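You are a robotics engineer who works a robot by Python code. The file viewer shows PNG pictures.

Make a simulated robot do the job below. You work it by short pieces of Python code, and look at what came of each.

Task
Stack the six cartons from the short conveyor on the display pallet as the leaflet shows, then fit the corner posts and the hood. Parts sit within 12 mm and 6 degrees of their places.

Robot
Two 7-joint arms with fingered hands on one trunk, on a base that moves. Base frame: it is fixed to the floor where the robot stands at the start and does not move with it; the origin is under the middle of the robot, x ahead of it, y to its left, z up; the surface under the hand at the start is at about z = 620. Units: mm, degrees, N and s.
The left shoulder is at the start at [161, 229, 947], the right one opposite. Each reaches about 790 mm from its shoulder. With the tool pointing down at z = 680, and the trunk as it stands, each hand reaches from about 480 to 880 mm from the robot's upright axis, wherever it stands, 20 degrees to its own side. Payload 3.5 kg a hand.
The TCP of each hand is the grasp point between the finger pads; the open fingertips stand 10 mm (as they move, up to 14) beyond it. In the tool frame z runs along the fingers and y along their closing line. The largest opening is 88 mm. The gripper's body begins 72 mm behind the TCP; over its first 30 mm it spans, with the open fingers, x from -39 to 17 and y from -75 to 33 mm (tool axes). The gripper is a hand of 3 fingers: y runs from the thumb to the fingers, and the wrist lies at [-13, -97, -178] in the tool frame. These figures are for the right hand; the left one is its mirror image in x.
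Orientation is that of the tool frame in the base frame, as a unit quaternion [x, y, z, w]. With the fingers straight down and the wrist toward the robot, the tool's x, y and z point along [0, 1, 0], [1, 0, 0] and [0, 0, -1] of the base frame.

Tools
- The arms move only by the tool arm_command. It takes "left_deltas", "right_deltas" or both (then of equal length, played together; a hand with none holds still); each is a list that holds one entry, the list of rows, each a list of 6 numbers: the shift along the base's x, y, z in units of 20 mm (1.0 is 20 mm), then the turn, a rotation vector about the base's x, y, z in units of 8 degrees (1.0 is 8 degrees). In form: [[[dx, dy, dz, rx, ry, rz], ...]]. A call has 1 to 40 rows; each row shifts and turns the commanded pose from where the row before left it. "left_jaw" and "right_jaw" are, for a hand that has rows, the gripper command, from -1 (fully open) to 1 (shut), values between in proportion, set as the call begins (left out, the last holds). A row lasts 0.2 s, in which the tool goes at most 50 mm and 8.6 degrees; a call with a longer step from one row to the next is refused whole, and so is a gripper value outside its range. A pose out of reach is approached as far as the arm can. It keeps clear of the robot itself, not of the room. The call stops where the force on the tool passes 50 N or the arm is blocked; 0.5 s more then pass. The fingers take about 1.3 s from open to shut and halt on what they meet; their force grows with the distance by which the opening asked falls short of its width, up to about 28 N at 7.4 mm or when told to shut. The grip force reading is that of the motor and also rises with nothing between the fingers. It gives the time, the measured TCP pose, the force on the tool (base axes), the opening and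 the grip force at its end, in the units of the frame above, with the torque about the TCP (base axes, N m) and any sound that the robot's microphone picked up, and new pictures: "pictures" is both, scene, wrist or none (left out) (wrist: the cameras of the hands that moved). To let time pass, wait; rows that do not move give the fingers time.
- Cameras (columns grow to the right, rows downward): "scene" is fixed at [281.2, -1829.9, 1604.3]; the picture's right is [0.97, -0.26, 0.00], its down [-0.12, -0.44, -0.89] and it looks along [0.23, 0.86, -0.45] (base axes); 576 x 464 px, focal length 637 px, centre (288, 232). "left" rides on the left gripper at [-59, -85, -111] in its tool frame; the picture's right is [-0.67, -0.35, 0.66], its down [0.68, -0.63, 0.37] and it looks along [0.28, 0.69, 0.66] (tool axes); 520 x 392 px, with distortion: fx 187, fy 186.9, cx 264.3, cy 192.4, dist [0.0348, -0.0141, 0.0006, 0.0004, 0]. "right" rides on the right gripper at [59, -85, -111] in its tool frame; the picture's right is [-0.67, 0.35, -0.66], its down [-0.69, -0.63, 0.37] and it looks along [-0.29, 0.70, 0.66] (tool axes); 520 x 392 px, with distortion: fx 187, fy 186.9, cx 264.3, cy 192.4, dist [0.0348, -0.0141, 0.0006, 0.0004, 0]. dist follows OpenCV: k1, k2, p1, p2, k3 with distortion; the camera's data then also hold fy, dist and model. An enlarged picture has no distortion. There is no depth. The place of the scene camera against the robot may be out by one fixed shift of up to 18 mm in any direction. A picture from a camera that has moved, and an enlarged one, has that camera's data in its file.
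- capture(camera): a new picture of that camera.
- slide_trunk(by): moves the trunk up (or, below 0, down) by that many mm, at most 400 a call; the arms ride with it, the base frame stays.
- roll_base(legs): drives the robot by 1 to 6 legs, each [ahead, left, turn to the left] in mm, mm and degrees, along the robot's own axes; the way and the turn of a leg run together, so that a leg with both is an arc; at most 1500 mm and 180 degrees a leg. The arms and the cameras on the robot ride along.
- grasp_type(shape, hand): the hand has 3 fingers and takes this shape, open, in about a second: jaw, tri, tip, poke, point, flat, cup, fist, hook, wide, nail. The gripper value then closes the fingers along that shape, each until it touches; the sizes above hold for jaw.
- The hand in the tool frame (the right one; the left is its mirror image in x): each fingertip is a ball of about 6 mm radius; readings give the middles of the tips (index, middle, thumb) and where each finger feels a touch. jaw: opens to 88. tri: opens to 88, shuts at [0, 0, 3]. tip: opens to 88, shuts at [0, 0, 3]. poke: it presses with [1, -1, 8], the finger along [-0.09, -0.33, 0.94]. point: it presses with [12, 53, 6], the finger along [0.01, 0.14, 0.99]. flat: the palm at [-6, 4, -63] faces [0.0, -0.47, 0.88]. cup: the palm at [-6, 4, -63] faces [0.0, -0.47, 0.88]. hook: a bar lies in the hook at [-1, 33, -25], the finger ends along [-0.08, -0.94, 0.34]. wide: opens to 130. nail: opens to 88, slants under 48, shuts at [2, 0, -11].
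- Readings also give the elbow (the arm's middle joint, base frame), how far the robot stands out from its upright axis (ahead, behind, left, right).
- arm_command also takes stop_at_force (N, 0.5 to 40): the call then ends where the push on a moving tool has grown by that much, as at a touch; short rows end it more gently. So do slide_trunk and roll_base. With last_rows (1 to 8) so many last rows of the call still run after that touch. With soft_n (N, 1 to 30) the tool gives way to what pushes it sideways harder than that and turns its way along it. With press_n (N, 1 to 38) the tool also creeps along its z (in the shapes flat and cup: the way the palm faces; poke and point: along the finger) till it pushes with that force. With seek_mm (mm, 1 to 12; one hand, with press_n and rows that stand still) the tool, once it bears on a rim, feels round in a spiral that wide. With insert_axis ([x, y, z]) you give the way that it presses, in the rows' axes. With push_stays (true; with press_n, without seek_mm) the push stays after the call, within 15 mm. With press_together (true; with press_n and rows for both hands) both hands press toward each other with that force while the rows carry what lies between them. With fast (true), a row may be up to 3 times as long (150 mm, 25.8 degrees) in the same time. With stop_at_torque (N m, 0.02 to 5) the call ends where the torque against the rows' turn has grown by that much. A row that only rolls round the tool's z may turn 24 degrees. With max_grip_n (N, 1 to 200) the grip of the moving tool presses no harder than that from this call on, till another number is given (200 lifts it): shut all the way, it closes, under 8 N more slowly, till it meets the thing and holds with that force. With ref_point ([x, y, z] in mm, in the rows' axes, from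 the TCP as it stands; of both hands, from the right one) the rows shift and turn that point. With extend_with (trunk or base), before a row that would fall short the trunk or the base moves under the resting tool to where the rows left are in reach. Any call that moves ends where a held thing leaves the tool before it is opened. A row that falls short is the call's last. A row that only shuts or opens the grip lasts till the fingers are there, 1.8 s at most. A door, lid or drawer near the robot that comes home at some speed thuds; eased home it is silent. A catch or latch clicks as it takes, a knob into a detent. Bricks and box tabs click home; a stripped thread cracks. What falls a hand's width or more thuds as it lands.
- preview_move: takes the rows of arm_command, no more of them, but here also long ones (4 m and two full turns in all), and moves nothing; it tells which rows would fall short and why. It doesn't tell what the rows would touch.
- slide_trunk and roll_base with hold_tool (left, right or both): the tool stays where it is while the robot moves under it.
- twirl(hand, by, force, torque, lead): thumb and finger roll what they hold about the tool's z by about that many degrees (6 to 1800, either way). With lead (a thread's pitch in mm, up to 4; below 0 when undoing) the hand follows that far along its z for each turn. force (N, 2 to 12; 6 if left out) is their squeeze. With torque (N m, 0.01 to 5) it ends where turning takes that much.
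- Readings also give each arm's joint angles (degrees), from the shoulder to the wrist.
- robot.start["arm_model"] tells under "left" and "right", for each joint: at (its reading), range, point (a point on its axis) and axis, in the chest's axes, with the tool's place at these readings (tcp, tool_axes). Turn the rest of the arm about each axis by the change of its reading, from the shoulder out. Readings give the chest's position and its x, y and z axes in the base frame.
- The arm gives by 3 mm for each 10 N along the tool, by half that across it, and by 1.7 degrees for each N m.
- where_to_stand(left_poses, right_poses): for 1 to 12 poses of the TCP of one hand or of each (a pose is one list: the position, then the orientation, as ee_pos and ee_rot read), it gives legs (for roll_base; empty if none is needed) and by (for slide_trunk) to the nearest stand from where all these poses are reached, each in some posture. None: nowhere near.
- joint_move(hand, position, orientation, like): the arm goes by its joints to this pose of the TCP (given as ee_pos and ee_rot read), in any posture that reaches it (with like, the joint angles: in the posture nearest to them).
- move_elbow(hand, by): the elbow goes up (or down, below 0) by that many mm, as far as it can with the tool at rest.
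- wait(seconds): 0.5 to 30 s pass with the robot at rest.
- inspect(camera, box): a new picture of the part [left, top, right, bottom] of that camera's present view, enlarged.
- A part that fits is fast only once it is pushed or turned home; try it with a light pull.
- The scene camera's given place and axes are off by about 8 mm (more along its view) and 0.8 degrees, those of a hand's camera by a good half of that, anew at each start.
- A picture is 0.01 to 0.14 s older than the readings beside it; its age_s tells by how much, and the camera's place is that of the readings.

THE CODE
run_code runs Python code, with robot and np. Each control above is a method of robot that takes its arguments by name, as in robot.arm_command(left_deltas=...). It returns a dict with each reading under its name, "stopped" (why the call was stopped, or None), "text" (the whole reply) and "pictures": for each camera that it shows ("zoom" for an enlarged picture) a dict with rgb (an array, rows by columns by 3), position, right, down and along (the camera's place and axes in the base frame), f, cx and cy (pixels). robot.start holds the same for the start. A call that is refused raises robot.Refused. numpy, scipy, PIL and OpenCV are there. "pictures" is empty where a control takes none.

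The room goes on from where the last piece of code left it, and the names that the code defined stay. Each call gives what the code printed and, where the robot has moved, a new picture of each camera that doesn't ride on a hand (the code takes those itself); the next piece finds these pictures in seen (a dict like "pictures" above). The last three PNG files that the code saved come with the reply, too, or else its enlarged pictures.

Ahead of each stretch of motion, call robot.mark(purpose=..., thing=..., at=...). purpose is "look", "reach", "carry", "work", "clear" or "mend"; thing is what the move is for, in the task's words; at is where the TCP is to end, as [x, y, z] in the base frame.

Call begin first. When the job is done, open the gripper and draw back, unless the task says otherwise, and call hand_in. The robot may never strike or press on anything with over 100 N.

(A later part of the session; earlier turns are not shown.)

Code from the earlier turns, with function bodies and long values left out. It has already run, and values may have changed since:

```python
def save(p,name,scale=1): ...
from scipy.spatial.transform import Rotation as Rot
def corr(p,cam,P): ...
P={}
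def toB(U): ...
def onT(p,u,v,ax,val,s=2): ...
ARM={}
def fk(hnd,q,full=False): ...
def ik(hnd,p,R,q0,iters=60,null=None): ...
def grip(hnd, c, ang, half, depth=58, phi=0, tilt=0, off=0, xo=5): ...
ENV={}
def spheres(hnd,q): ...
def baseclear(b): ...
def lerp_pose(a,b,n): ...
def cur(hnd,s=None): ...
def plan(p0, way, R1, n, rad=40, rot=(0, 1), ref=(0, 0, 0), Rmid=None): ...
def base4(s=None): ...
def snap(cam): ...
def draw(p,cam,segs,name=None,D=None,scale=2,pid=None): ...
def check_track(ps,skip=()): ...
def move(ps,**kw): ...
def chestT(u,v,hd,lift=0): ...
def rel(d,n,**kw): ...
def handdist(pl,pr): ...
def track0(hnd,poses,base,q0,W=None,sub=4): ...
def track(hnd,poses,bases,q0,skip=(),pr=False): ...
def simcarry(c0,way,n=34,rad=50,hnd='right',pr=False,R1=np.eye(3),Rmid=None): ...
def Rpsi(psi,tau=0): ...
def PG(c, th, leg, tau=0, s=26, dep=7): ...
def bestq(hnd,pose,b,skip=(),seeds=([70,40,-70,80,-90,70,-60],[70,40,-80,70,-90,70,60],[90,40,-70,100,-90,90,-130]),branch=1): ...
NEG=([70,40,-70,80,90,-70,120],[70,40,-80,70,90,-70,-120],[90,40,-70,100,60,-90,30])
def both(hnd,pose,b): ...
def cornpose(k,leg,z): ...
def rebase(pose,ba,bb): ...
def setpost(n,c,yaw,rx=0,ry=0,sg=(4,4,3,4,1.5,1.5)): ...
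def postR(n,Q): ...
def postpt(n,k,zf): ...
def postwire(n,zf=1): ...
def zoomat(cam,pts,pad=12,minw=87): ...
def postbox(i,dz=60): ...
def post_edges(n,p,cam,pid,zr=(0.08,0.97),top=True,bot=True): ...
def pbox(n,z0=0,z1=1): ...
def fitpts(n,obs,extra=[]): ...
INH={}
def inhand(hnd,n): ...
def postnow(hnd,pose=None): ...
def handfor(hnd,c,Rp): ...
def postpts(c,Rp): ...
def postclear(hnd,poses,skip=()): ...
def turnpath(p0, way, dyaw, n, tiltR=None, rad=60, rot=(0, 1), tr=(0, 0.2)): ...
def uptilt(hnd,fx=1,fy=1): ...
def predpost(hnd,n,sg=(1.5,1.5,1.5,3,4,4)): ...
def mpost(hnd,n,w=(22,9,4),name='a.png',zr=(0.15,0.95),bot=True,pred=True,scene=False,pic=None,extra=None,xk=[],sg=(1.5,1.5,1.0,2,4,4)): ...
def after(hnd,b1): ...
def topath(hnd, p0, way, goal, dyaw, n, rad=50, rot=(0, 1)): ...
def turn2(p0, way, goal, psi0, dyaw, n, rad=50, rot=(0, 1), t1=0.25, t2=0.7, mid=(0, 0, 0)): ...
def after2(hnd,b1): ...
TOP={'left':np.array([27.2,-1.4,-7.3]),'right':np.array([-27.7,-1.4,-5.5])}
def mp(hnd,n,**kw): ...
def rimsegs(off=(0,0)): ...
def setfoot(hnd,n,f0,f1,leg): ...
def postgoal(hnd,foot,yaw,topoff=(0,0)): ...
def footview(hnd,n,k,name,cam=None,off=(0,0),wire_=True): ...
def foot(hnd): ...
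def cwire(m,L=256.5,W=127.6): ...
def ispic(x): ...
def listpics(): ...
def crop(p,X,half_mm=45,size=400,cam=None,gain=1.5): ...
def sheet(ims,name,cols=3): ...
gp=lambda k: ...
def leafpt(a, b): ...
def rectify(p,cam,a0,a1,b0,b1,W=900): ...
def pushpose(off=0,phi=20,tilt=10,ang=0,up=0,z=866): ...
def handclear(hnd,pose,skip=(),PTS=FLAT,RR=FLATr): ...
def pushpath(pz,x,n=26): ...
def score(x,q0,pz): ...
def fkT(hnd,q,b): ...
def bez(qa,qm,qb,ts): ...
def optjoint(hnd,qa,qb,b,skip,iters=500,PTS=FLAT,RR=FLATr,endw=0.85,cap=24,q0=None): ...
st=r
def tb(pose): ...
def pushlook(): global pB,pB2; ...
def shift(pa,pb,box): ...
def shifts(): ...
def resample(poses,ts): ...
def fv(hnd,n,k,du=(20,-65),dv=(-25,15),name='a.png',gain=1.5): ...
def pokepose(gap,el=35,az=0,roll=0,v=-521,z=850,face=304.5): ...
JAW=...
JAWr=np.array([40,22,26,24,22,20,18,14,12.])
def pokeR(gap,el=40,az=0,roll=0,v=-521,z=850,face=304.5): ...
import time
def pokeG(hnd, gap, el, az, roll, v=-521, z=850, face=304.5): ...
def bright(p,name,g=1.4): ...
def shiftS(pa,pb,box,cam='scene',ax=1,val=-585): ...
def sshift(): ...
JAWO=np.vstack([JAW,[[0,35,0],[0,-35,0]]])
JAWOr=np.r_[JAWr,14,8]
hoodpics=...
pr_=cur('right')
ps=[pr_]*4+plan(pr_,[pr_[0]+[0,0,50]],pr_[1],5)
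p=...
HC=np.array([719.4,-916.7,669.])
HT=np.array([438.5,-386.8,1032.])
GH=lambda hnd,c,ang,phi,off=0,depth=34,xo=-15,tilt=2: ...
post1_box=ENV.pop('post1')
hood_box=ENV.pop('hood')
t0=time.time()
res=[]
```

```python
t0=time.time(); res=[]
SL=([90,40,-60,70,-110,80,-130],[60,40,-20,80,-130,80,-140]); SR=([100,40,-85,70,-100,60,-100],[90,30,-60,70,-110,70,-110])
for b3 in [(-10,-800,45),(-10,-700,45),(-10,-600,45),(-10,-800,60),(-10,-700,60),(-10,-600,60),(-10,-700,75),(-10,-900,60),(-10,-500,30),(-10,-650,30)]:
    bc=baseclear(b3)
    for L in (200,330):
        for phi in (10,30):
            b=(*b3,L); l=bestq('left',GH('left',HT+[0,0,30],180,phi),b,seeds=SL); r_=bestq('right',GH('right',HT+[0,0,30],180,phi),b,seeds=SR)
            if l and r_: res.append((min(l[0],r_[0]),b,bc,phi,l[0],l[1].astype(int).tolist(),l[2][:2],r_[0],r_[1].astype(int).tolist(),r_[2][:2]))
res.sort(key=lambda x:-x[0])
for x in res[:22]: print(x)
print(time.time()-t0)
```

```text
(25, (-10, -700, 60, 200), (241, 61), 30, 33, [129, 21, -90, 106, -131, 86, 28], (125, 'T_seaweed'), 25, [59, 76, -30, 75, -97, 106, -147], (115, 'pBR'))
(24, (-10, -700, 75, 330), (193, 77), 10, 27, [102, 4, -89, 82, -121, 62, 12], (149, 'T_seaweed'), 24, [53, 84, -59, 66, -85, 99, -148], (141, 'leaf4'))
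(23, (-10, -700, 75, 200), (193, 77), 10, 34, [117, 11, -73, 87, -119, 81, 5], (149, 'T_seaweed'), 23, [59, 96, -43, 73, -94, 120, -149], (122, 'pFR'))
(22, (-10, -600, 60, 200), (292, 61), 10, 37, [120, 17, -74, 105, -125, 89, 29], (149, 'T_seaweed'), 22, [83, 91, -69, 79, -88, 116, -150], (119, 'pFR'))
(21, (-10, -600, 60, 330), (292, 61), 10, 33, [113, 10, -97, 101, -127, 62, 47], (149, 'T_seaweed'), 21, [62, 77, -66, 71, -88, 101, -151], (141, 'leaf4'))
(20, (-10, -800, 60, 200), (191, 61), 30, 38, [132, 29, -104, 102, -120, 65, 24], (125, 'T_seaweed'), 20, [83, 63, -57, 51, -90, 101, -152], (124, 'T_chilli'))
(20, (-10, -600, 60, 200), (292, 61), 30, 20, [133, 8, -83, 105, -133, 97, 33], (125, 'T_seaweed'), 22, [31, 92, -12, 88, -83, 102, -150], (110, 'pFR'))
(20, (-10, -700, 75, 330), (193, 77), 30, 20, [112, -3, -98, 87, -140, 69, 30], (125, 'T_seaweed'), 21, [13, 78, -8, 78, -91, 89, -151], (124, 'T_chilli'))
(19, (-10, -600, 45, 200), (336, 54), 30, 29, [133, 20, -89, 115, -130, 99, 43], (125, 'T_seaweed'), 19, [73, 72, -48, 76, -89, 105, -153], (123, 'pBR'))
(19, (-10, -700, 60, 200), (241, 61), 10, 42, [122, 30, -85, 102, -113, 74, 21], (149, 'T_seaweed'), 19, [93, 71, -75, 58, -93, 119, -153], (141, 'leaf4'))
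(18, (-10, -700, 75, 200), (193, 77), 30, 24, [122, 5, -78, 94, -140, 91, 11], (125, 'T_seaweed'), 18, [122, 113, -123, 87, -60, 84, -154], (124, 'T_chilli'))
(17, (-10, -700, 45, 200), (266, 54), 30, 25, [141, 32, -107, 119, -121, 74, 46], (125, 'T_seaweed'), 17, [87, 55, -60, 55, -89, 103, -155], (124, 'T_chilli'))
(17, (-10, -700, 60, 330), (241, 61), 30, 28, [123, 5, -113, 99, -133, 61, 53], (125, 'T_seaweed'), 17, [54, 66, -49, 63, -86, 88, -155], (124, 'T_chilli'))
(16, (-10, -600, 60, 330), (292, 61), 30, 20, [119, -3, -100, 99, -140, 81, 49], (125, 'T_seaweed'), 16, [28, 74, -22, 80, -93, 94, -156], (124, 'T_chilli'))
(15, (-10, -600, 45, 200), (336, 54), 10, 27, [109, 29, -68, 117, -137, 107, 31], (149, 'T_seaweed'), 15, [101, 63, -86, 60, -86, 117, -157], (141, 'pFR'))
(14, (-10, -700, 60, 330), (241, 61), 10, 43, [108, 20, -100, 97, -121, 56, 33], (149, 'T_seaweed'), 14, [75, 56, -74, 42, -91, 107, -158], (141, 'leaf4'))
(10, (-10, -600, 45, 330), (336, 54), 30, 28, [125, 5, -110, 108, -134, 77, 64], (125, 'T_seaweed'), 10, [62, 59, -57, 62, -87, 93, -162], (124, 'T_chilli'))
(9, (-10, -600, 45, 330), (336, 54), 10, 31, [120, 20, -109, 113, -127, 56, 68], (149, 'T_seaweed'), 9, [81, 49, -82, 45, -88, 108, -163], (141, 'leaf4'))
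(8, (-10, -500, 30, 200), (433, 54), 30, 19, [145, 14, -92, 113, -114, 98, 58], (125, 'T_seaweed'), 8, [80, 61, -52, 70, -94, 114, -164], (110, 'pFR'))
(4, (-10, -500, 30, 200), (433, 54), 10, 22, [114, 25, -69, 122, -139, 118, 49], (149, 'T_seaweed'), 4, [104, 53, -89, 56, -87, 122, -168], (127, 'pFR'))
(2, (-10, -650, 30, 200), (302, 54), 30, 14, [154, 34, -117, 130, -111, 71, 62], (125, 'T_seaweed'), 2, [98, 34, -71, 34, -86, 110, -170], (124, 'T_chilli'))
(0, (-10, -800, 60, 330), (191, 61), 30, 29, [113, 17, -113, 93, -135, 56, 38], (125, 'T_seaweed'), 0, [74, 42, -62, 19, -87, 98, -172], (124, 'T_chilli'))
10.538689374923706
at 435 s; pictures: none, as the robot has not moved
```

```python
ENV['post1']=post1_box; ENV['hood']=hood_box; pFL_box=ENV.pop('pFL')
def trackq(hnd,poses,bases,q0):
    q=np.array(q0,float); out=[]; c,Rc=chestT(*bases[0]); p0,R0=fk(hnd,q); prev=(c+Rc@p0,Rc@R0)
    for pose,base in zip(poses,bases):
        c,Rc=chestT(*base)
        for pp in lerp_pose(prev,pose,2): q,e=ik(hnd,Rc.T@(pp[0]-c),Rc.T@pp[1],q,iters=12)
        prev=pose; out.append(q)
    return out
def armdist(ql,qr):
    A_,ra=spheres('left',ql); B_,rb=spheres('right',qr); return round((np.linalg.norm(A_[:,None]-B_[None],axis=2)-ra[:,None]-rb[None]).min())
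bs=base4(); pl=cur('left'); pr_=cur('right')
c1=np.array([306.8,-882.1+83.3,944.]); hovL=PG(c1+[0,0,45],0,'B')
N=24
psL=[pl]*3+plan(pl,[[300,-600,1100],[325,-790,1060],hovL[0]],hovL[1],N-3,rad=90)
Rw=Rpsi(-45)@Rot.from_rotvec(np.radians([20,0,0])).as_matrix()
psR=plan(pr_,[[340,-760,1110],[380,-1010,1100]],Rw,N-6); psR+=[psR[-1]]*6
check_track({'left':psL,'right':psR})
ql=trackq('left',psL,[bs]*N,st['left_joint angles']); qr=trackq('right',psR,[bs]*N,st['right_joint angles'])
print([armdist(a,b) for a,b in zip(ql,qr)]); print([handdist(a,b) for a,b in zip(psL,psR)])
print([handclear('left',p_,(),JAWO,JAWOr)[0] for p_ in psL]); print(Rw[:,2])
gkL=PG(c1,0,'B'); q,i=track('left',lerp_pose(hovL,gkL,3),[bs]*3,ql[-1],skip=('post1',)); print(q.round(0),i)
```

```text
track left [123.  16. -94.  57. -58.  59. 128.] {'err': np.float64(0.2), 'margin': 39, 'self': 69, 'env': (96, 'pFR', 5)}
 track right [ 138.   79. -117.   74. -107.  105. -153.] {'err': np.float64(0.1), 'margin': 19, 'self': 83, 'env': (163, 'pFR', 8)}
[225, 236, 254, 268, 275, 276, 270, 264, 259, 255, 251, 249, 247, 247, 248, 245, 233, 215, 190, 173, 170, 171, 175, 178]
[174, 184, 200, 213, 220, 222, 218, 214, 210, 207, 205, 204, 204, 206, 209, 208, 202, 191, 177, 170, 170, 171, 175, 178]
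[61, 61, 61, 61, 61, 60, 60, 60, 60, 60, 60, 58, 58, 58, 56, 53, 63, 83, 108, 94, 70, 48, 31, 23]
[-0.2  0.2 -0.9]
[119.  15. -95.  59. -59.  54. 130.] {'err': np.float64(0.0), 'margin': 38, 'self': 72, 'env': (61, 'pFR', 5)}
at 435 s; pictures: none, as the robot has not moved
```

```python
Rw=Rpsi(-85)@Rot.from_rotvec(np.radians([25,0,0])).as_matrix()
psR=plan(pr_,[[340,-760,1110],[400,-1000,1090]],Rw,N-5); psR+=[psR[-1]]*5
check_track({'right':psR})
qr=trackq('right',psR,[bs]*N,st['right_joint angles'])
da=[armdist(a,b) for a,b in zip(ql,qr)]; dh=[handdist(a,b) for a,b in zip(psL,psR)]; print(da,dh)
assert min(da)>70 and min(dh)>70
robot.mark(purpose='reach',thing='front-left corner post',at=toB(gkL[0]).tolist())
r=robot.grasp_type(shape='jaw',hand='left'); st=r
r=move({'left':psL,'right':psR},left_jaw=0.2)
keys=setpost('p1',c1,0,sg=(5,5,1.5,1.5,1,1))
p=zoomat('left',pbox('p1',0,0.5),pad=20); draw(p,'left',postwire('p1'),'a.png'); save(p,'b.png',2)
hoodpics.append(('right',snap('right'))); save(hoodpics[-1][1],'c.png',2)
```

```text
track right [ 135.   70. -119.   63. -106.  116. -123.] {'err': np.float64(0.1), 'margin': 25, 'self': 83, 'env': (163, 'pFR', 8)}
[223, 232, 245, 256, 260, 259, 252, 246, 242, 240, 239, 240, 244, 248, 254, 261, 257, 243, 224, 205, 196, 200, 207, 212] [173, 180, 192, 201, 206, 206, 202, 198, 197, 196, 197, 200, 204, 211, 219, 222, 218, 209, 196, 185, 182, 189, 193, 196]
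stopped: None t 441.9 base [-187.3 -613.    -0. ] trunk [-171.0, 284.0]
  left [ 331.1 -800.9  983.8] F [ 0.5 -0.5  0. ] q [122.  17. -94.  60. -59.  58. 130.] op 33.9 0.0
  right [  400.7 -1000.9  1088.3] F [-0.  -0.4 -0.9] q [ 134.   70. -118.   64. -107.  115. -122.] op 18.5 0.1
   err left [-1.7 -0.6  1.8] [ 0.2 -0.3  0.1]
   err right [ 0.7 -0.9 -1.7] [-0.2 -0.3 -0.1]
at 442 s; pictures: scene, a.png, b.png, c.png
```

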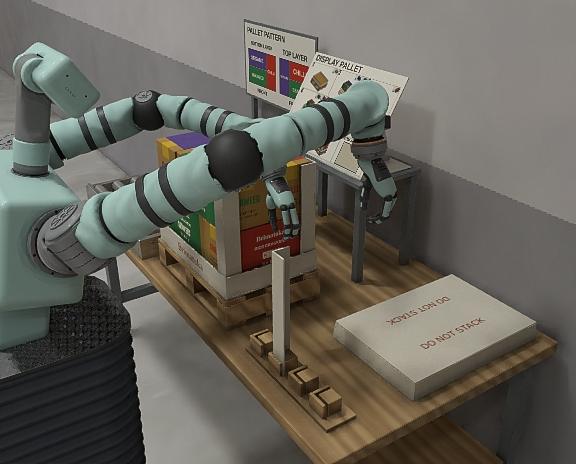

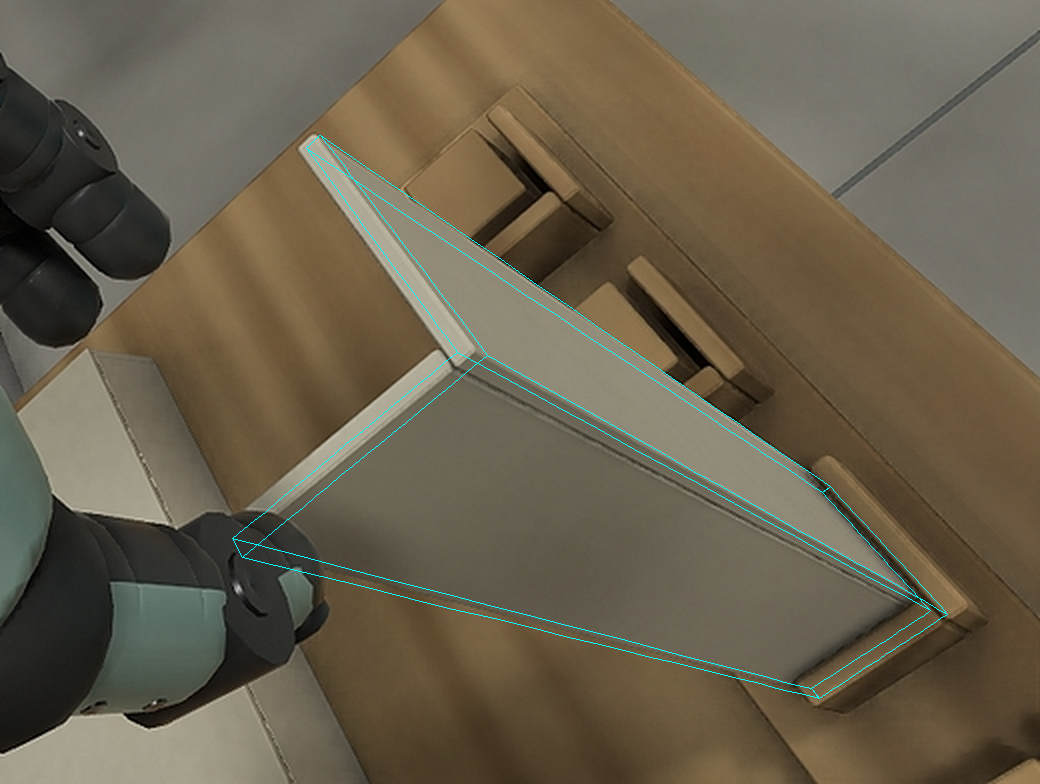

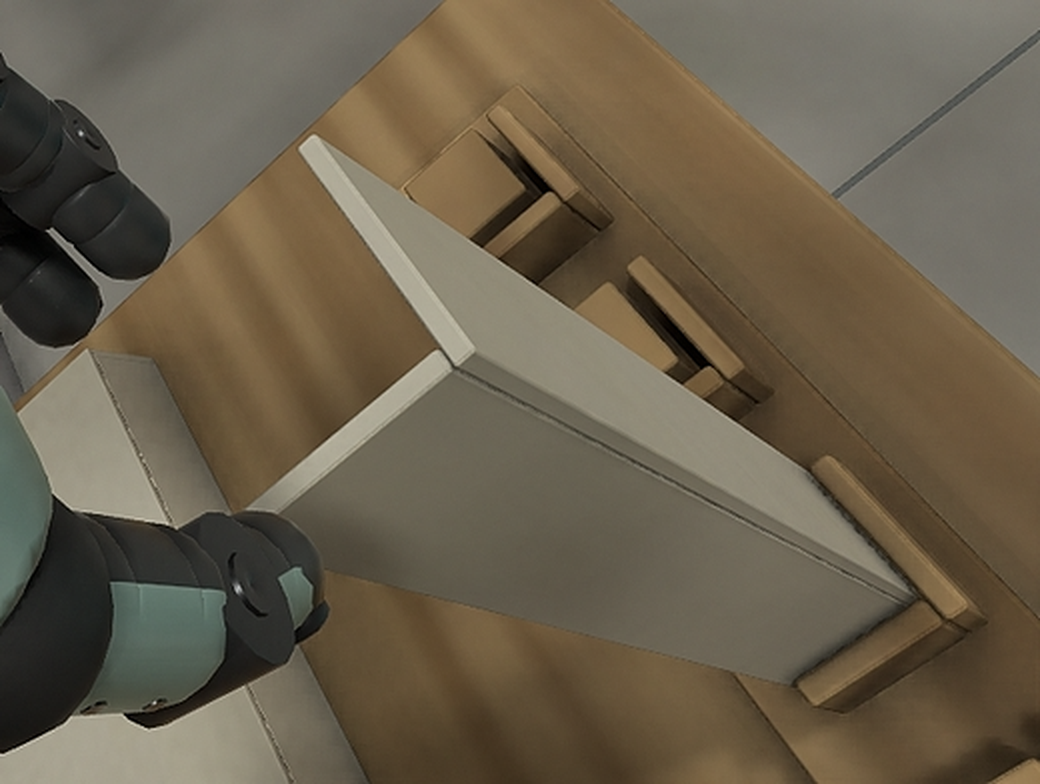

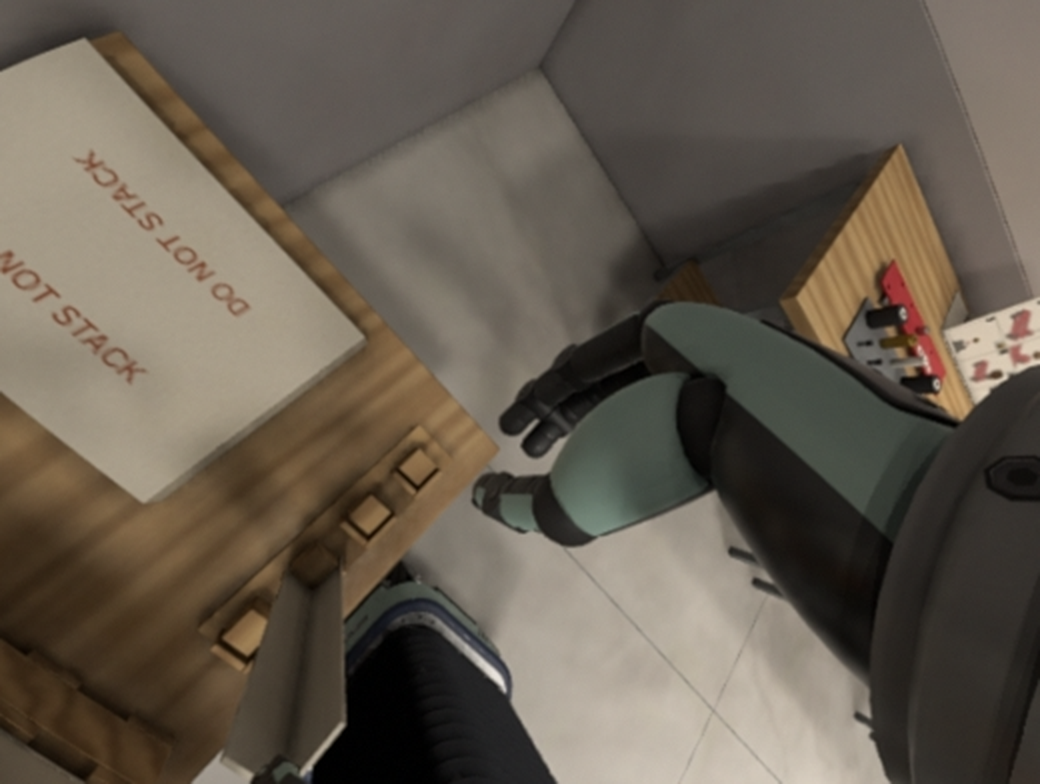

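```python
pc=corr(p,'left',P)
cc=onT(pc,476,353,2,944); ae=onT(pc,316,135,2,944); be=onT(pc,277,511,2,944); print(cc,ae,be)
pl=cur('left'); gkL=PG(cc,0,'B'); gkL=(gkL[0]+[0,-2.5,0],gkL[1]); print(gkL[0])
robot.mark(purpose='reach',thing='front-left corner post',at=toB(gkL[0]).tolist())
r=move({'left':plan(pl,[gkL[0]],gkL[1],6)})
pl=cur('left')
p=zoomat('left',pbox('p1',0,0.15),pad=30); save(p,'b.png',2)
r=move({'left':[pl]*4},left_jaw=1.0)
pl=cur('left')
p=zoomat('left',pbox('p1',0,0.15),pad=30); save(p,'c.png',2)
gFL=cornpose('FL','B',1100)
robot.mark(purpose='carry',thing='front-left corner post',at=toB(gFL[0]).tolist())
if st['left_grip_force']>20 and st.get('left_touch') and all(st['left_touch']):
    TOP['left']=pl[1].T@(cc-pl[0]); INH['left']=(TOP['left'].copy(),pl[1].T@np.eye(3)); print(TOP['left'])
    r=rel({'left':(0,0,55)},8,stop_at_force=10)
    predpost('left','L')
    p=zoomat('left',pbox('L'),pad=28); draw(p,'left',postwire('L'),'a.png')
    print(st['left_fingertips'])
```

```text
[ 307.9 -800.1  944. ] [ 307.3 -844.4  944. ] [ 343.7 -800.8  944. ]
[ 333.9 -804.1  937. ]
stopped: None t 443.5 base [-187.3 -613.    -0. ] trunk [-171.0, 284.0]
  left [ 334.3 -804.4  937. ] F [-0.1 -0.7 -0.3] q [117.  15. -95.  58. -59.  54. 129.] op 33.9 0.1
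  right [  400.8 -1001.3  1088.3] F [-0.3  0.6 -0.6] q [ 134.   70. -118.   64. -107.  115. -122.] op 18.5 0.1
   err left [ 0.5 -0.3  0. ] [-0.2  0.3  0.1]
stopped: None t 445.9 base [-187.3 -613.    -0. ] trunk [-171.0, 284.0]
  left [ 334.2 -804.4  936.9] F [-0.1  0.3  0. ] q [117.  15. -95.  58. -59.  54. 129.] op 0.0 28.3
  right [  400.8 -1001.4  1088.3] F [ 0.2  0.2 -0.6] q [ 134.   70. -118.   64. -107.  115. -122.] op 18.5 0.1
  * left_mean force [0.06, -0.07, 0.12]
  * left_touch [[-5.2, -1.1, 3.7], [9.9, -1.1, 2.8], [0.3, -4.4, 2.1]]
  * right_mean force [0.01, 0.17, -0.05]
   err left [-0.1 -0.1 -0.1] [ 0.   0.1 -0. ]
[-26.4  -4.4  -6.9]
stopped: None t 448.7 base [-187.3 -613.    -0. ] trunk [-171.0, 284.0]
  left [ 336.7 -802.8  990.5] F [ 0.1 -0.4 -0.3] q [122.  16. -93.  56. -58.  60. 128.] op 0.0 27.4
  right [  400.8 -1001.4  1088.2] F [ 0.3 -0.2 -0.1] q [ 134.   70. -118.   64. -107.  115. -122.] op 18.5 0.0
  * left_touch [[-5.4, -0.4, 3.1], [9.7, -1.1, 3.4], [0.0, -4.5, 2.0]]
[[-5.1, 1.5, 3.9], [10.1, 2.3, 2.7], [-0.5, -8.2, 1.8]]
at 449 s; pictures: scene, b.png, c.png, a.png
```

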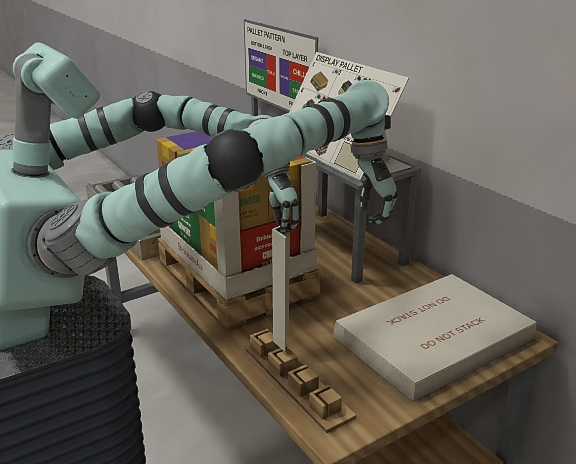

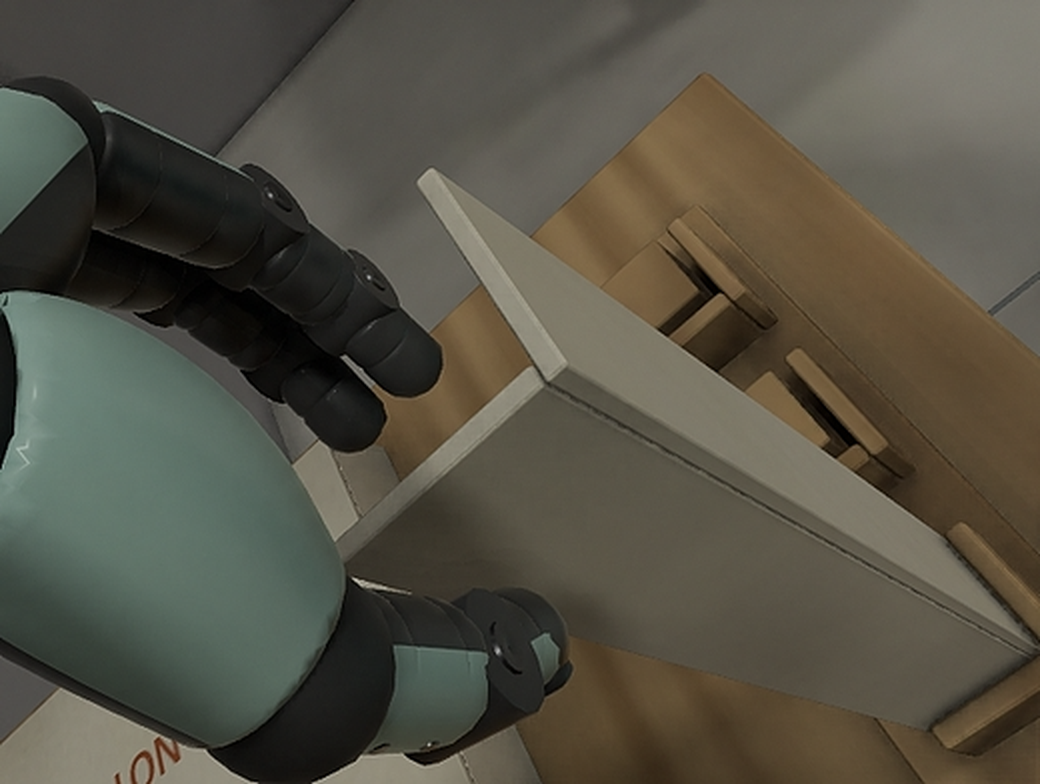

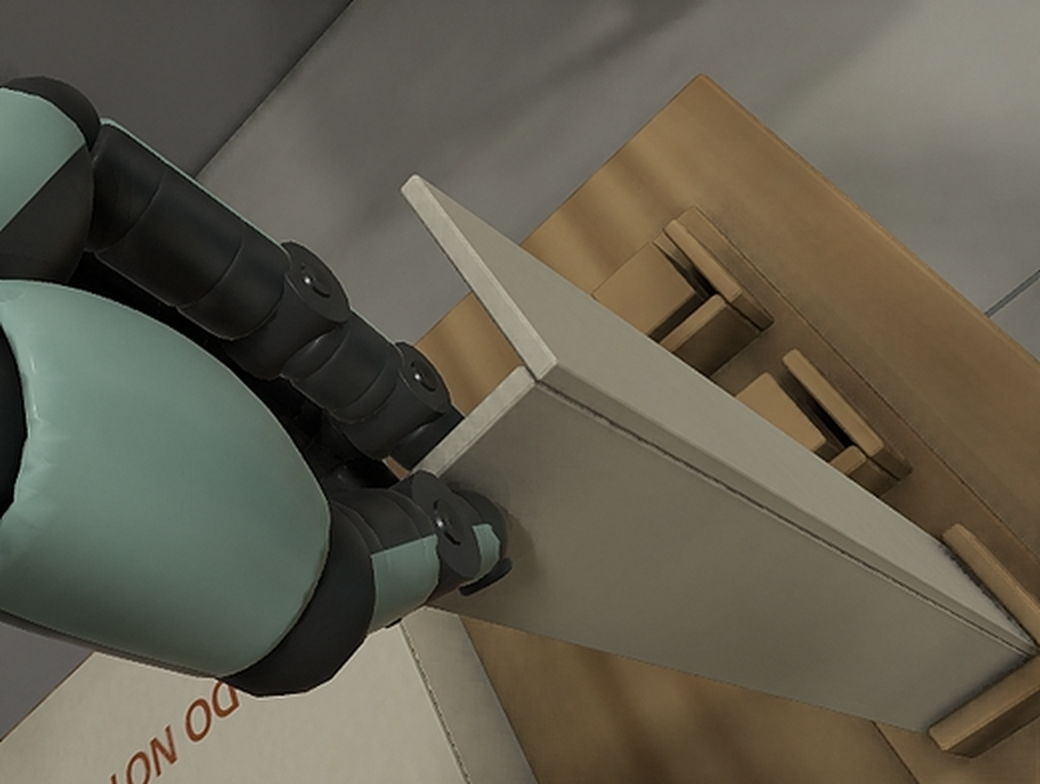

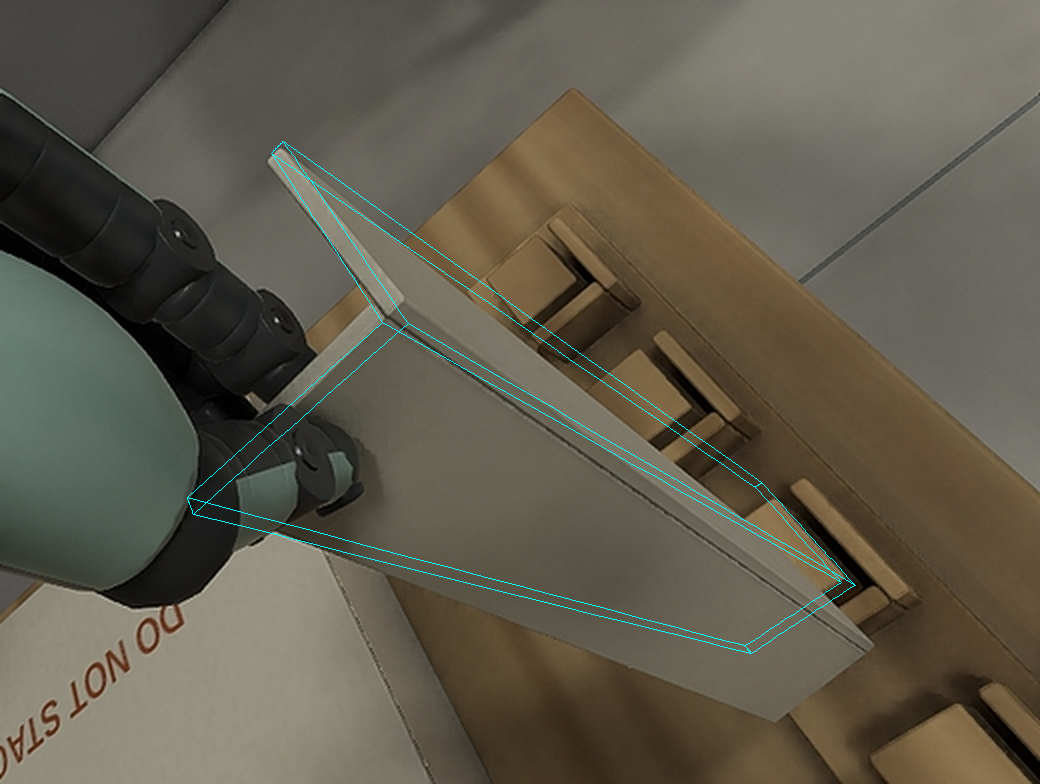

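```python
pc=corr(p,'left',P); pl=cur('left')
f0=onT(pc,875,646,2,688); f1=onT(pc,777,722,2,688); print(f0,f1,np.linalg.norm(f1-f0))
top=onT(pc,404,302,2,997.6); TOP['left']=pl[1].T@(top-pl[0]); print(top,TOP['left'])
setfoot('left','L',f0,f1,'B')
ENV.pop('post1')
gFL=postgoal('left',(299,-180,790),0)
print(gFL[0],np.degrees(Rot.from_matrix(Rpsi(-90).T@gFL[1]).as_rotvec()))
way=[[235,-790,1040],[232,-450,1092],[245,-165,1095]]
psL=plan(pl,way+[gFL[0]],gFL[1],32,rad=55,rot=(0,0.3))
check_track({'left':psL}); cl_=[x[0] for x in postclear('left',psL)]; print(cl_); print([handclear('left',p_,(),JAW,JAWr)[0] for p_ in psL])
print(postclear('left',psL[-6:]))
```

```text
[ 319.8 -780.3  688. ] [ 363.6 -776.9  688. ] 43.88308348741577
[ 309.1 -801.5  997.6] [-27.7  -1.3  -7. ]
left top [ 309.1 -801.5  997.6] foot [ 319.8 -780.3  687.5] yaw 4.4 lean in hand [-4.1 -2.3  0. ]
[ 326.2 -183.9 1093.1] [-4.  -2.4  4.3]
 track left [ 117.   82. -100.   49.  -83.  139.   34.] {'err': np.float64(0.3), 'margin': 25, 'self': 69, 'env': (104, 'pFR', 5)}
[68, 73, 80, 89, 100, 113, 123, 120, 96, 74, 54, 42, 41, 42, 42, 43, 43, 43, 43, 42, 41, 40, 39, 37, 36, 35, 27, 16, 15, 14, 14, 10]
[126, 129, 135, 142, 145, 145, 139, 118, 98, 82, 74, 68, 68, 71, 76, 84, 86, 88, 88, 87, 87, 86, 88, 87, 86, 86, 79, 69, 62, 59, 58, 58]
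[(27, 'pallet'), (16, 'pallet'), (15, 'pallet'), (14, 'pallet'), (14, 'pallet'), (10, 'B_seaweed')]
at 449 s; pictures: none, as the robot has not moved
```

```python
way=[[235,-790,1040],[230,-450,1092],[240,-160,1095]]
psL=plan(pl,way+[gFL[0]],gFL[1],32,rad=50,rot=(0,0.3))
print(postclear('left',psL[-8:],skip=('pallet',)))
robot.mark(purpose='carry',thing='front-left corner post',at=toB(gFL[0]).tolist())
r=move({'left':psL})
pF=fv('left','L','FL',du=(-20,65),dv=(-55,40),gain=1.3)
p=zoomat('left',pbox('L'),pad=22); save(p,'c.png',2)
print(foot('left'),st['left_fingertips'])
```

```text
[(53, 'B_seaweed'), (52, 'B_seaweed'), (46, 'B_seaweed'), (33, 'B_seaweed'), (23, 'T_sesame'), (19, 'T_sesame'), (16, 'B_seaweed'), (10, 'B_seaweed')]
stopped: None t 456.3 base [-187.3 -613.    -0. ] trunk [-171.0, 284.0]
  left [ 324.  -183.2 1095.6] F [-0.3  0.2 -1.9] q [115.  82. -98.  49. -84. 139.  34.] op 0.0 27.9
  right [ 400.4 -998.7 1089.4] F [-0.5  0.1 -0.5] q [ 133.   70. -118.   64. -106.  115. -122.] op 18.5 0.1
  * left_touch [[-5.2, -0.5, 3.4], [8.1, -0.8, 2.9], [-0.4, -3.9, 2.1]]
   err left [-2.1  0.7  2.5] [ 0.2 -0.3  0.1]
[ 298.2 -178.5  792.4] [[-5.1, 1.5, 3.9], [7.2, 1.8, 3.2], [-0.1, -7.1, 2.3]]
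at 456 s; pictures: scene, a.png, c.png
```

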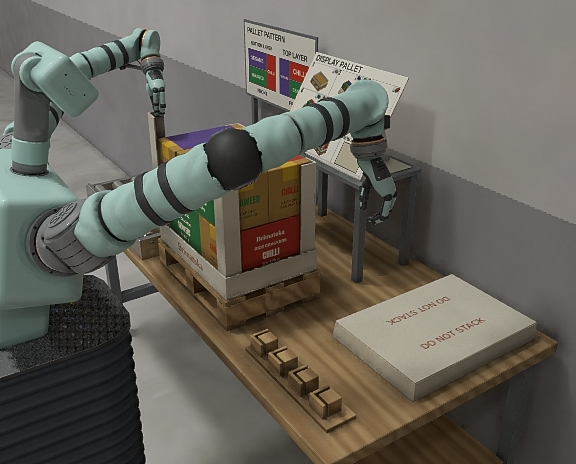

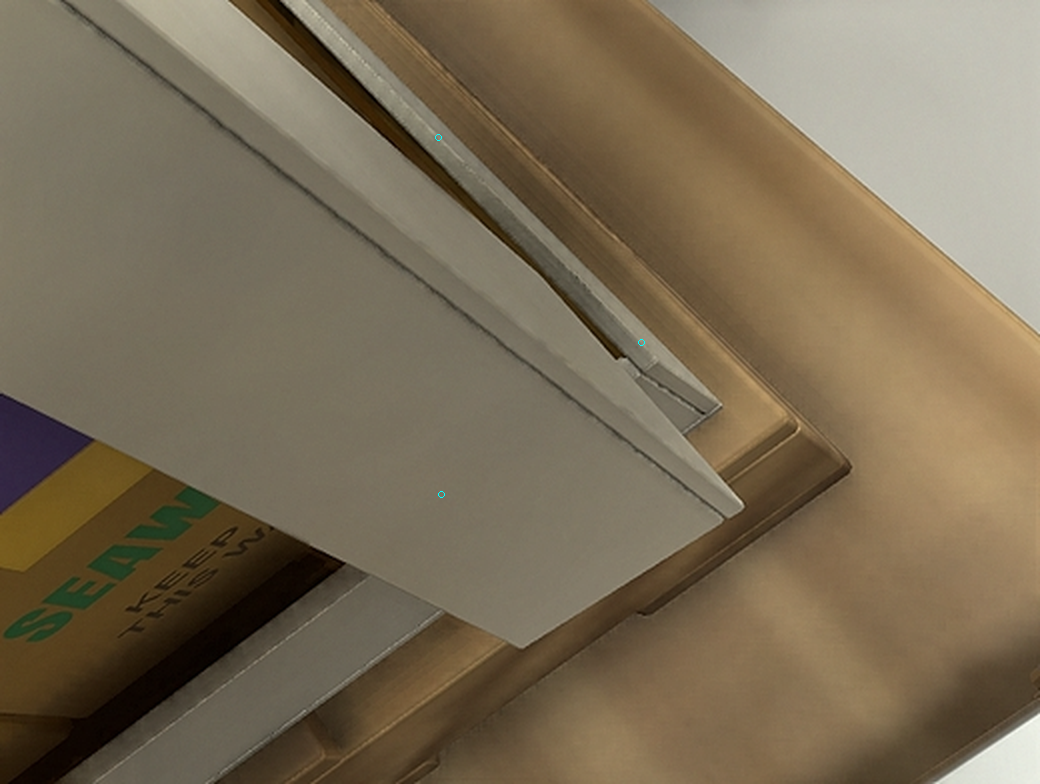

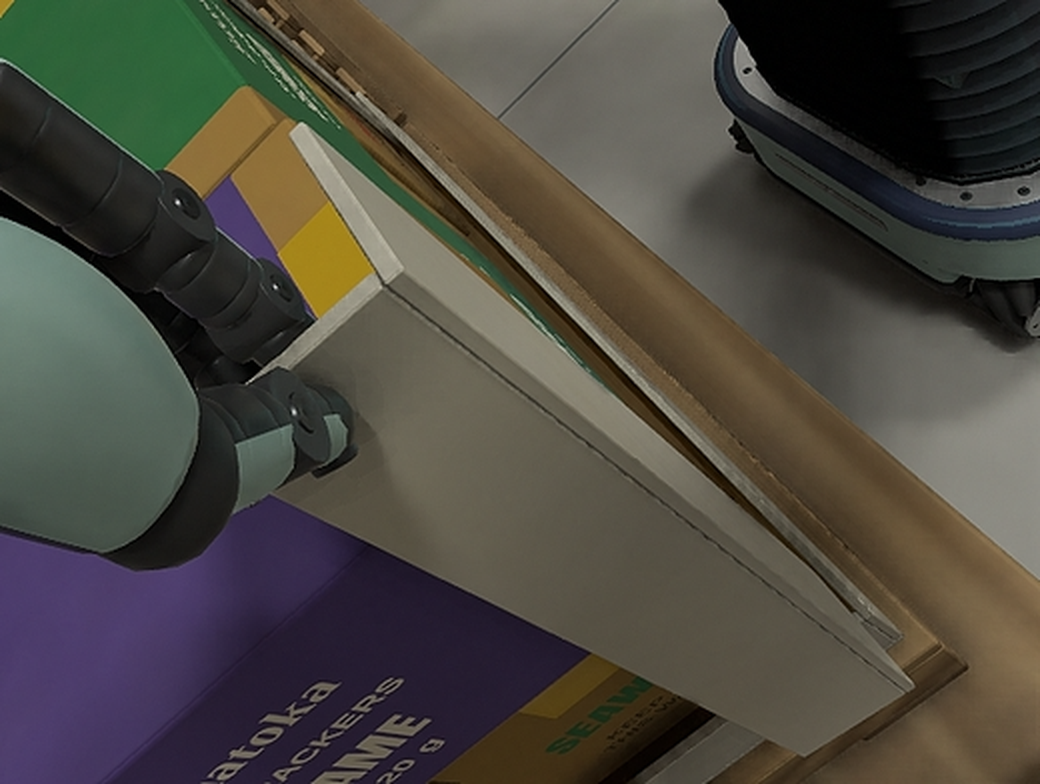

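```python
pc=corr(pF,'left',P); pl=cur('left')
f0=onT(pc,746,506,2,793.5); f1=onT(pc,523,649,2,793.5); fa=onT(pc,540,272,2,790); print(f0,f1,fa,np.linalg.norm(f1-f0))
rimFL=onT(pc,620,358,2,775); print('rim',rimFL,onT(pc,280,2,2,775),onT(pc,345,565,2,775),onT(pc,62,780,2,775))
print('carton bottom edge',onT(pc,75,718,2,749),onT(pc,295,550,2,749))
top=onT(corr(p,'left',P),403,272,2,1102.8); print(top,postnow('left')[0]); TOP['left']=pl[1].T@(top-pl[0])
setfoot('left','L',f0,f1,'B')
g=postgoal('left',(rimFL[0]+4.5,rimFL[1]-6,782),0,(-3,4))
print(g[0],np.degrees(Rot.from_matrix(Rpsi(-90).T@g[1]).as_rotvec()))
check_track({'left':lerp_pose(pl,g,8)})
```

```text
[ 305.  -152.4  793.5] [ 349.4 -154.4  793.5] [ 302.5 -196.5  790. ] 44.43916226230045
rim [ 303.8 -182.2  775. ] [ 302.8 -269.2  775. ] [ 369.  -182.3  775. ] [ 441.9 -182.3  775. ]
carton bottom edge [ 441.8 -194.8  749. ] [ 380.8 -194.8  749. ]
[ 298.2 -176.8 1102.8] [ 296.8 -179.4 1103.4]
left top [ 298.2 -176.8 1102.8] foot [ 305.  -152.3  792.8] yaw -2.6 lean in hand [-8.5 -2.9  0. ]
[ 331.3 -190.  1086.1] [-9.2 -2.5  1.7]
 track left [112.  82. -95.  48. -78. 137.  38.] {'err': np.float64(0.0), 'margin': 25, 'self': 172, 'env': (161, 'T_sesame', 8)}
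at 456 s; pictures: none, as the robot has not moved
```

```python
g=postgoal('left',(rimFL[0]+4,rimFL[1]-6.5,782),0,(-4,4))
robot.mark(purpose='carry',thing='front-left corner post',at=toB(g[0]).tolist())
r=move({'left':plan(pl,[g[0]],g[1],8)})
pF=fv('left','L','FL',du=(-15,60),dv=(-55,15),gain=1.3)
print(foot('left'),st['left_fingertips'])
```

```text
stopped: None t 458.4 base [-187.3 -613.    -0. ] trunk [-171.0, 284.0]
  left [ 331.5 -191.1 1084.7] F [ 0.2  1.  -1.5] q [110.  82. -94.  49. -77. 135.  38.] op 0.0 28.3
  right [ 400.6 -998.6 1089.3] F [0.1 0.6 0.3] q [ 133.   70. -118.   64. -106.  115. -122.] op 18.5 0.0
  * left_touch [[-5.0, 0.3, 3.2], [8.3, -0.7, 2.8], [-1.9, -3.7, 1.5]]
   err left [ 1.6 -0.6 -1.4] [-0.2 -0.1 -0.4]
[ 309.7 -190.2  780.6] [[-5.1, 1.5, 3.9], [10.2, 1.4, 5.0], [-0.9, -7.9, 2.0]]
at 458 s; pictures: scene, a.png
```

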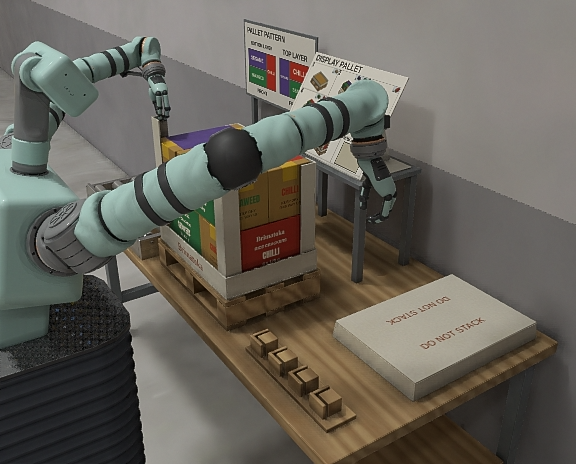

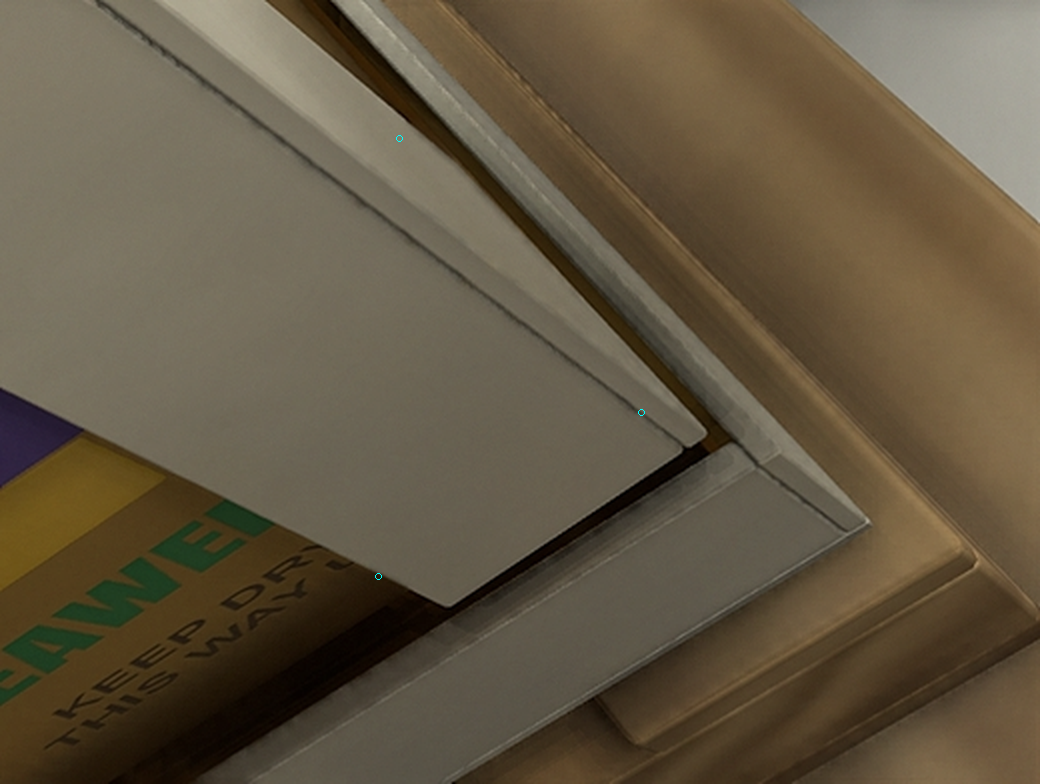

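```python
pc=corr(pF,'left',P); pl=cur('left')
f0=onT(pc,709,435,2,781); f1=onT(pc,450,608,2,781); fa=onT(pc,460,163,2,780); print(f0,f1,fa,np.linalg.norm(f1-f0))
rimFL=onT(pc,730,443,2,775); print('rim',rimFL,onT(pc,330,2,2,775),onT(pc,445,625,2,775),onT(pc,198,780,2,775))
```

```text
[ 304.8 -184.   781. ] [ 349.  -183.2  781. ] [ 304.9 -228.2  780. ] 44.22152459050666
rim [ 303.7 -183.3  775. ] [ 303.1 -260.   775. ] [ 352.1 -183.2  775. ] [ 396.9 -183.3  775. ]
at 458 s; pictures: none, as the robot has not moved
```

```python
setfoot('left','L',f0,f1,'B')
g0=postgoal('left',(307.5,-188,779),0,(-3.5,2.5))
g1=(g0[0]+[0,0,-20],g0[1])
g2=postgoal('left',(297,-175,751),0,(6.3,-9.3))
robot.mark(purpose='carry',thing='front-left corner post',at=toB(g2[0]).tolist())
ps=lerp_pose(pl,g0,2)+[g0]+lerp_pose(g0,g1,4)+plan(g1,[g2[0]],g2[1],5)
r=move({'left':ps},stop_at_force=3)
pF=fv('left','L','FL',du=(-15,60),dv=(-55,15),gain=1.3)
print(foot('left'),st['left_fingertips'])
```

```text
left top [ 305.5 -185.  1091.5] foot [ 304.8 -184.   780.5] yaw 1.0 lean in hand [-9.6 -2.   0. ]
stopped: stopped in row 6 (left hand): the force on the tool changed by as much as was asked; the commanded pose now lies on the row's line, as far along as the tool got t 460.1 base [-187.3 -613.    -0. ] trunk [-172.0, 282.0]
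  left [ 329.3 -191.2 1078.7] F [-0.3 -0.3  0.2] q [109.  83. -94.  51. -76. 134.  38.] op 0.0 28.1
  right [ 400.9 -998.7 1089.1] F [ 0.3 -0.   0.5] q [ 133.   70. -118.   64. -106.  115. -122.] op 18.5 0.0
  * left_touch [[-5.4, 0.0, 2.3], [8.4, -1.0, 2.5], [0.0, -5.1, 2.5]]
  * stopped in row 6 (left hand) the force on the tool changed by as much as was asked; the commanded pose now lies on the row's line, as far along as the tool got
   err left [ 0.2 -0.5 24.3] [-1.8 -1.6  0.2]
[ 306.  -185.   774.2] [[-5.1, 1.5, 3.9], [10.2, 1.4, 5.0], [-0.9, -7.9, 2.0]]
at 460 s; pictures: scene, a.png
```

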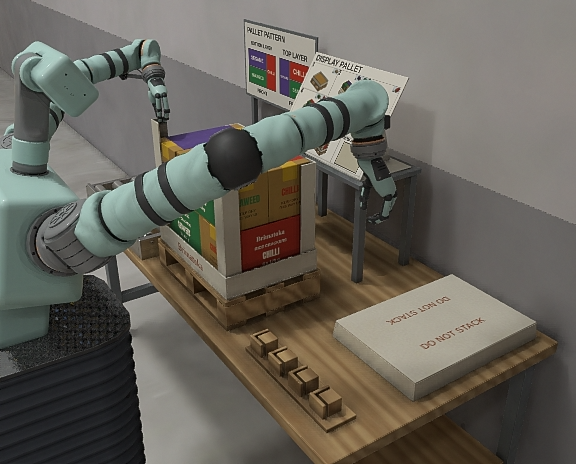

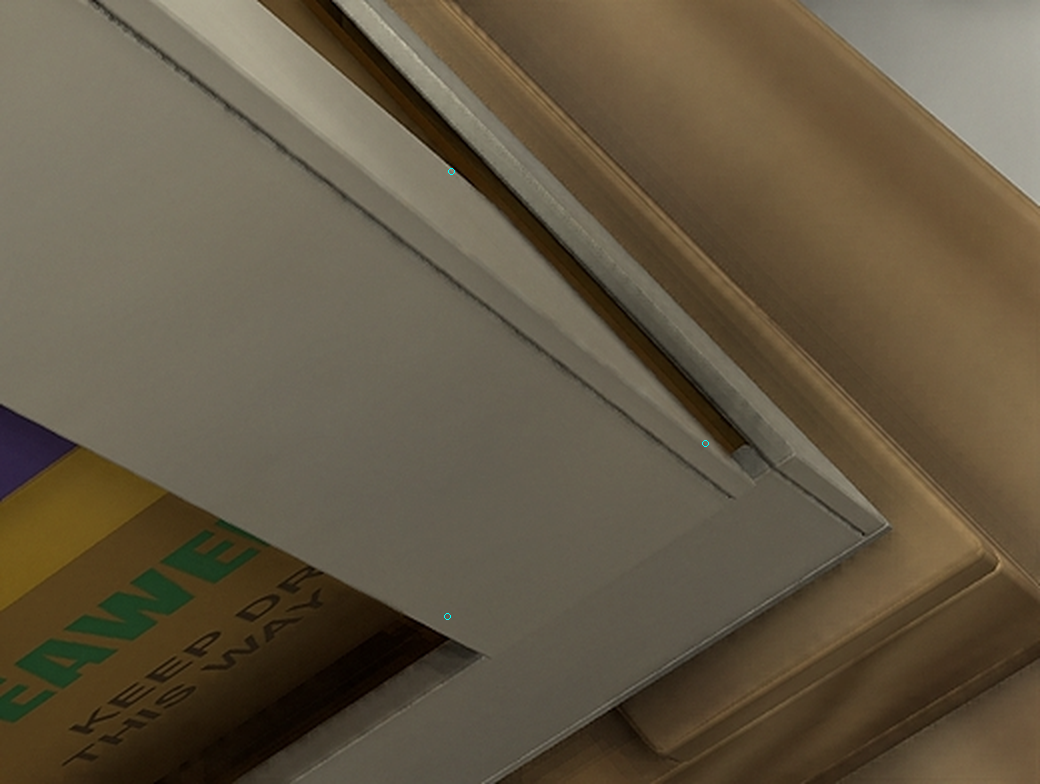

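```python
pc=corr(pF,'left',P); pl=cur('left')
f0=onT(pc,753,482,2,775); f1=onT(pc,488,657,2,775); print(f0,f1,onT(pc,742,445,2,775))
setfoot('left','L',f0,f1,'B')
g0=postgoal('left',(308,-192,779),0,(-3.5,6))
robot.mark(purpose='carry',thing='front-left corner post',at=toB(g0[0]+[0,0,-27]).tolist())
up=(pl[0]+[0,0,4],pl[1])
r=move({'left':[up]+lerp_pose(up,g0,4)})
pF=fv('left','L','FL',du=(-15,60),dv=(-55,15),gain=1.3)
print(foot('left'),st['left_fingertips'])
```

```text
[ 304.8 -178.6  775. ] [ 349.7 -178.5  775. ] [ 302.3 -182.5  775. ]
left top [ 303.3 -184.7 1085.2] foot [ 304.8 -178.5  774.2] yaw 0.0 lean in hand [-10.7  -1.7   0. ]
stopped: None t 461.5 base [-187.3 -613.    -0. ] trunk [-172.0, 282.0]
  left [ 331.6 -193.4 1083.7] F [-0.3  1.3 -0.6] q [108.  82. -93.  48. -75. 136.  36.] op 0.0 27.9
  right [ 400.6 -998.5 1089.4] F [ 0.8 -0.2 -0.5] q [ 133.   70. -118.   64. -106.  115. -122.] op 18.5 0.1
  * left_touch [[-5.2, -0.2, 2.0], [8.6, -0.5, 3.3], [-0.5, -5.3, 2.9]]
   err left [ 1.1 -0.6 -0.2] [-0.2 -0.2 -0. ]
[ 310.2 -193.8  778.7] [[-5.1, 1.5, 3.9], [10.2, 1.4, 5.0], [-0.9, -7.9, 2.0]]
at 462 s; pictures: scene, a.png
```

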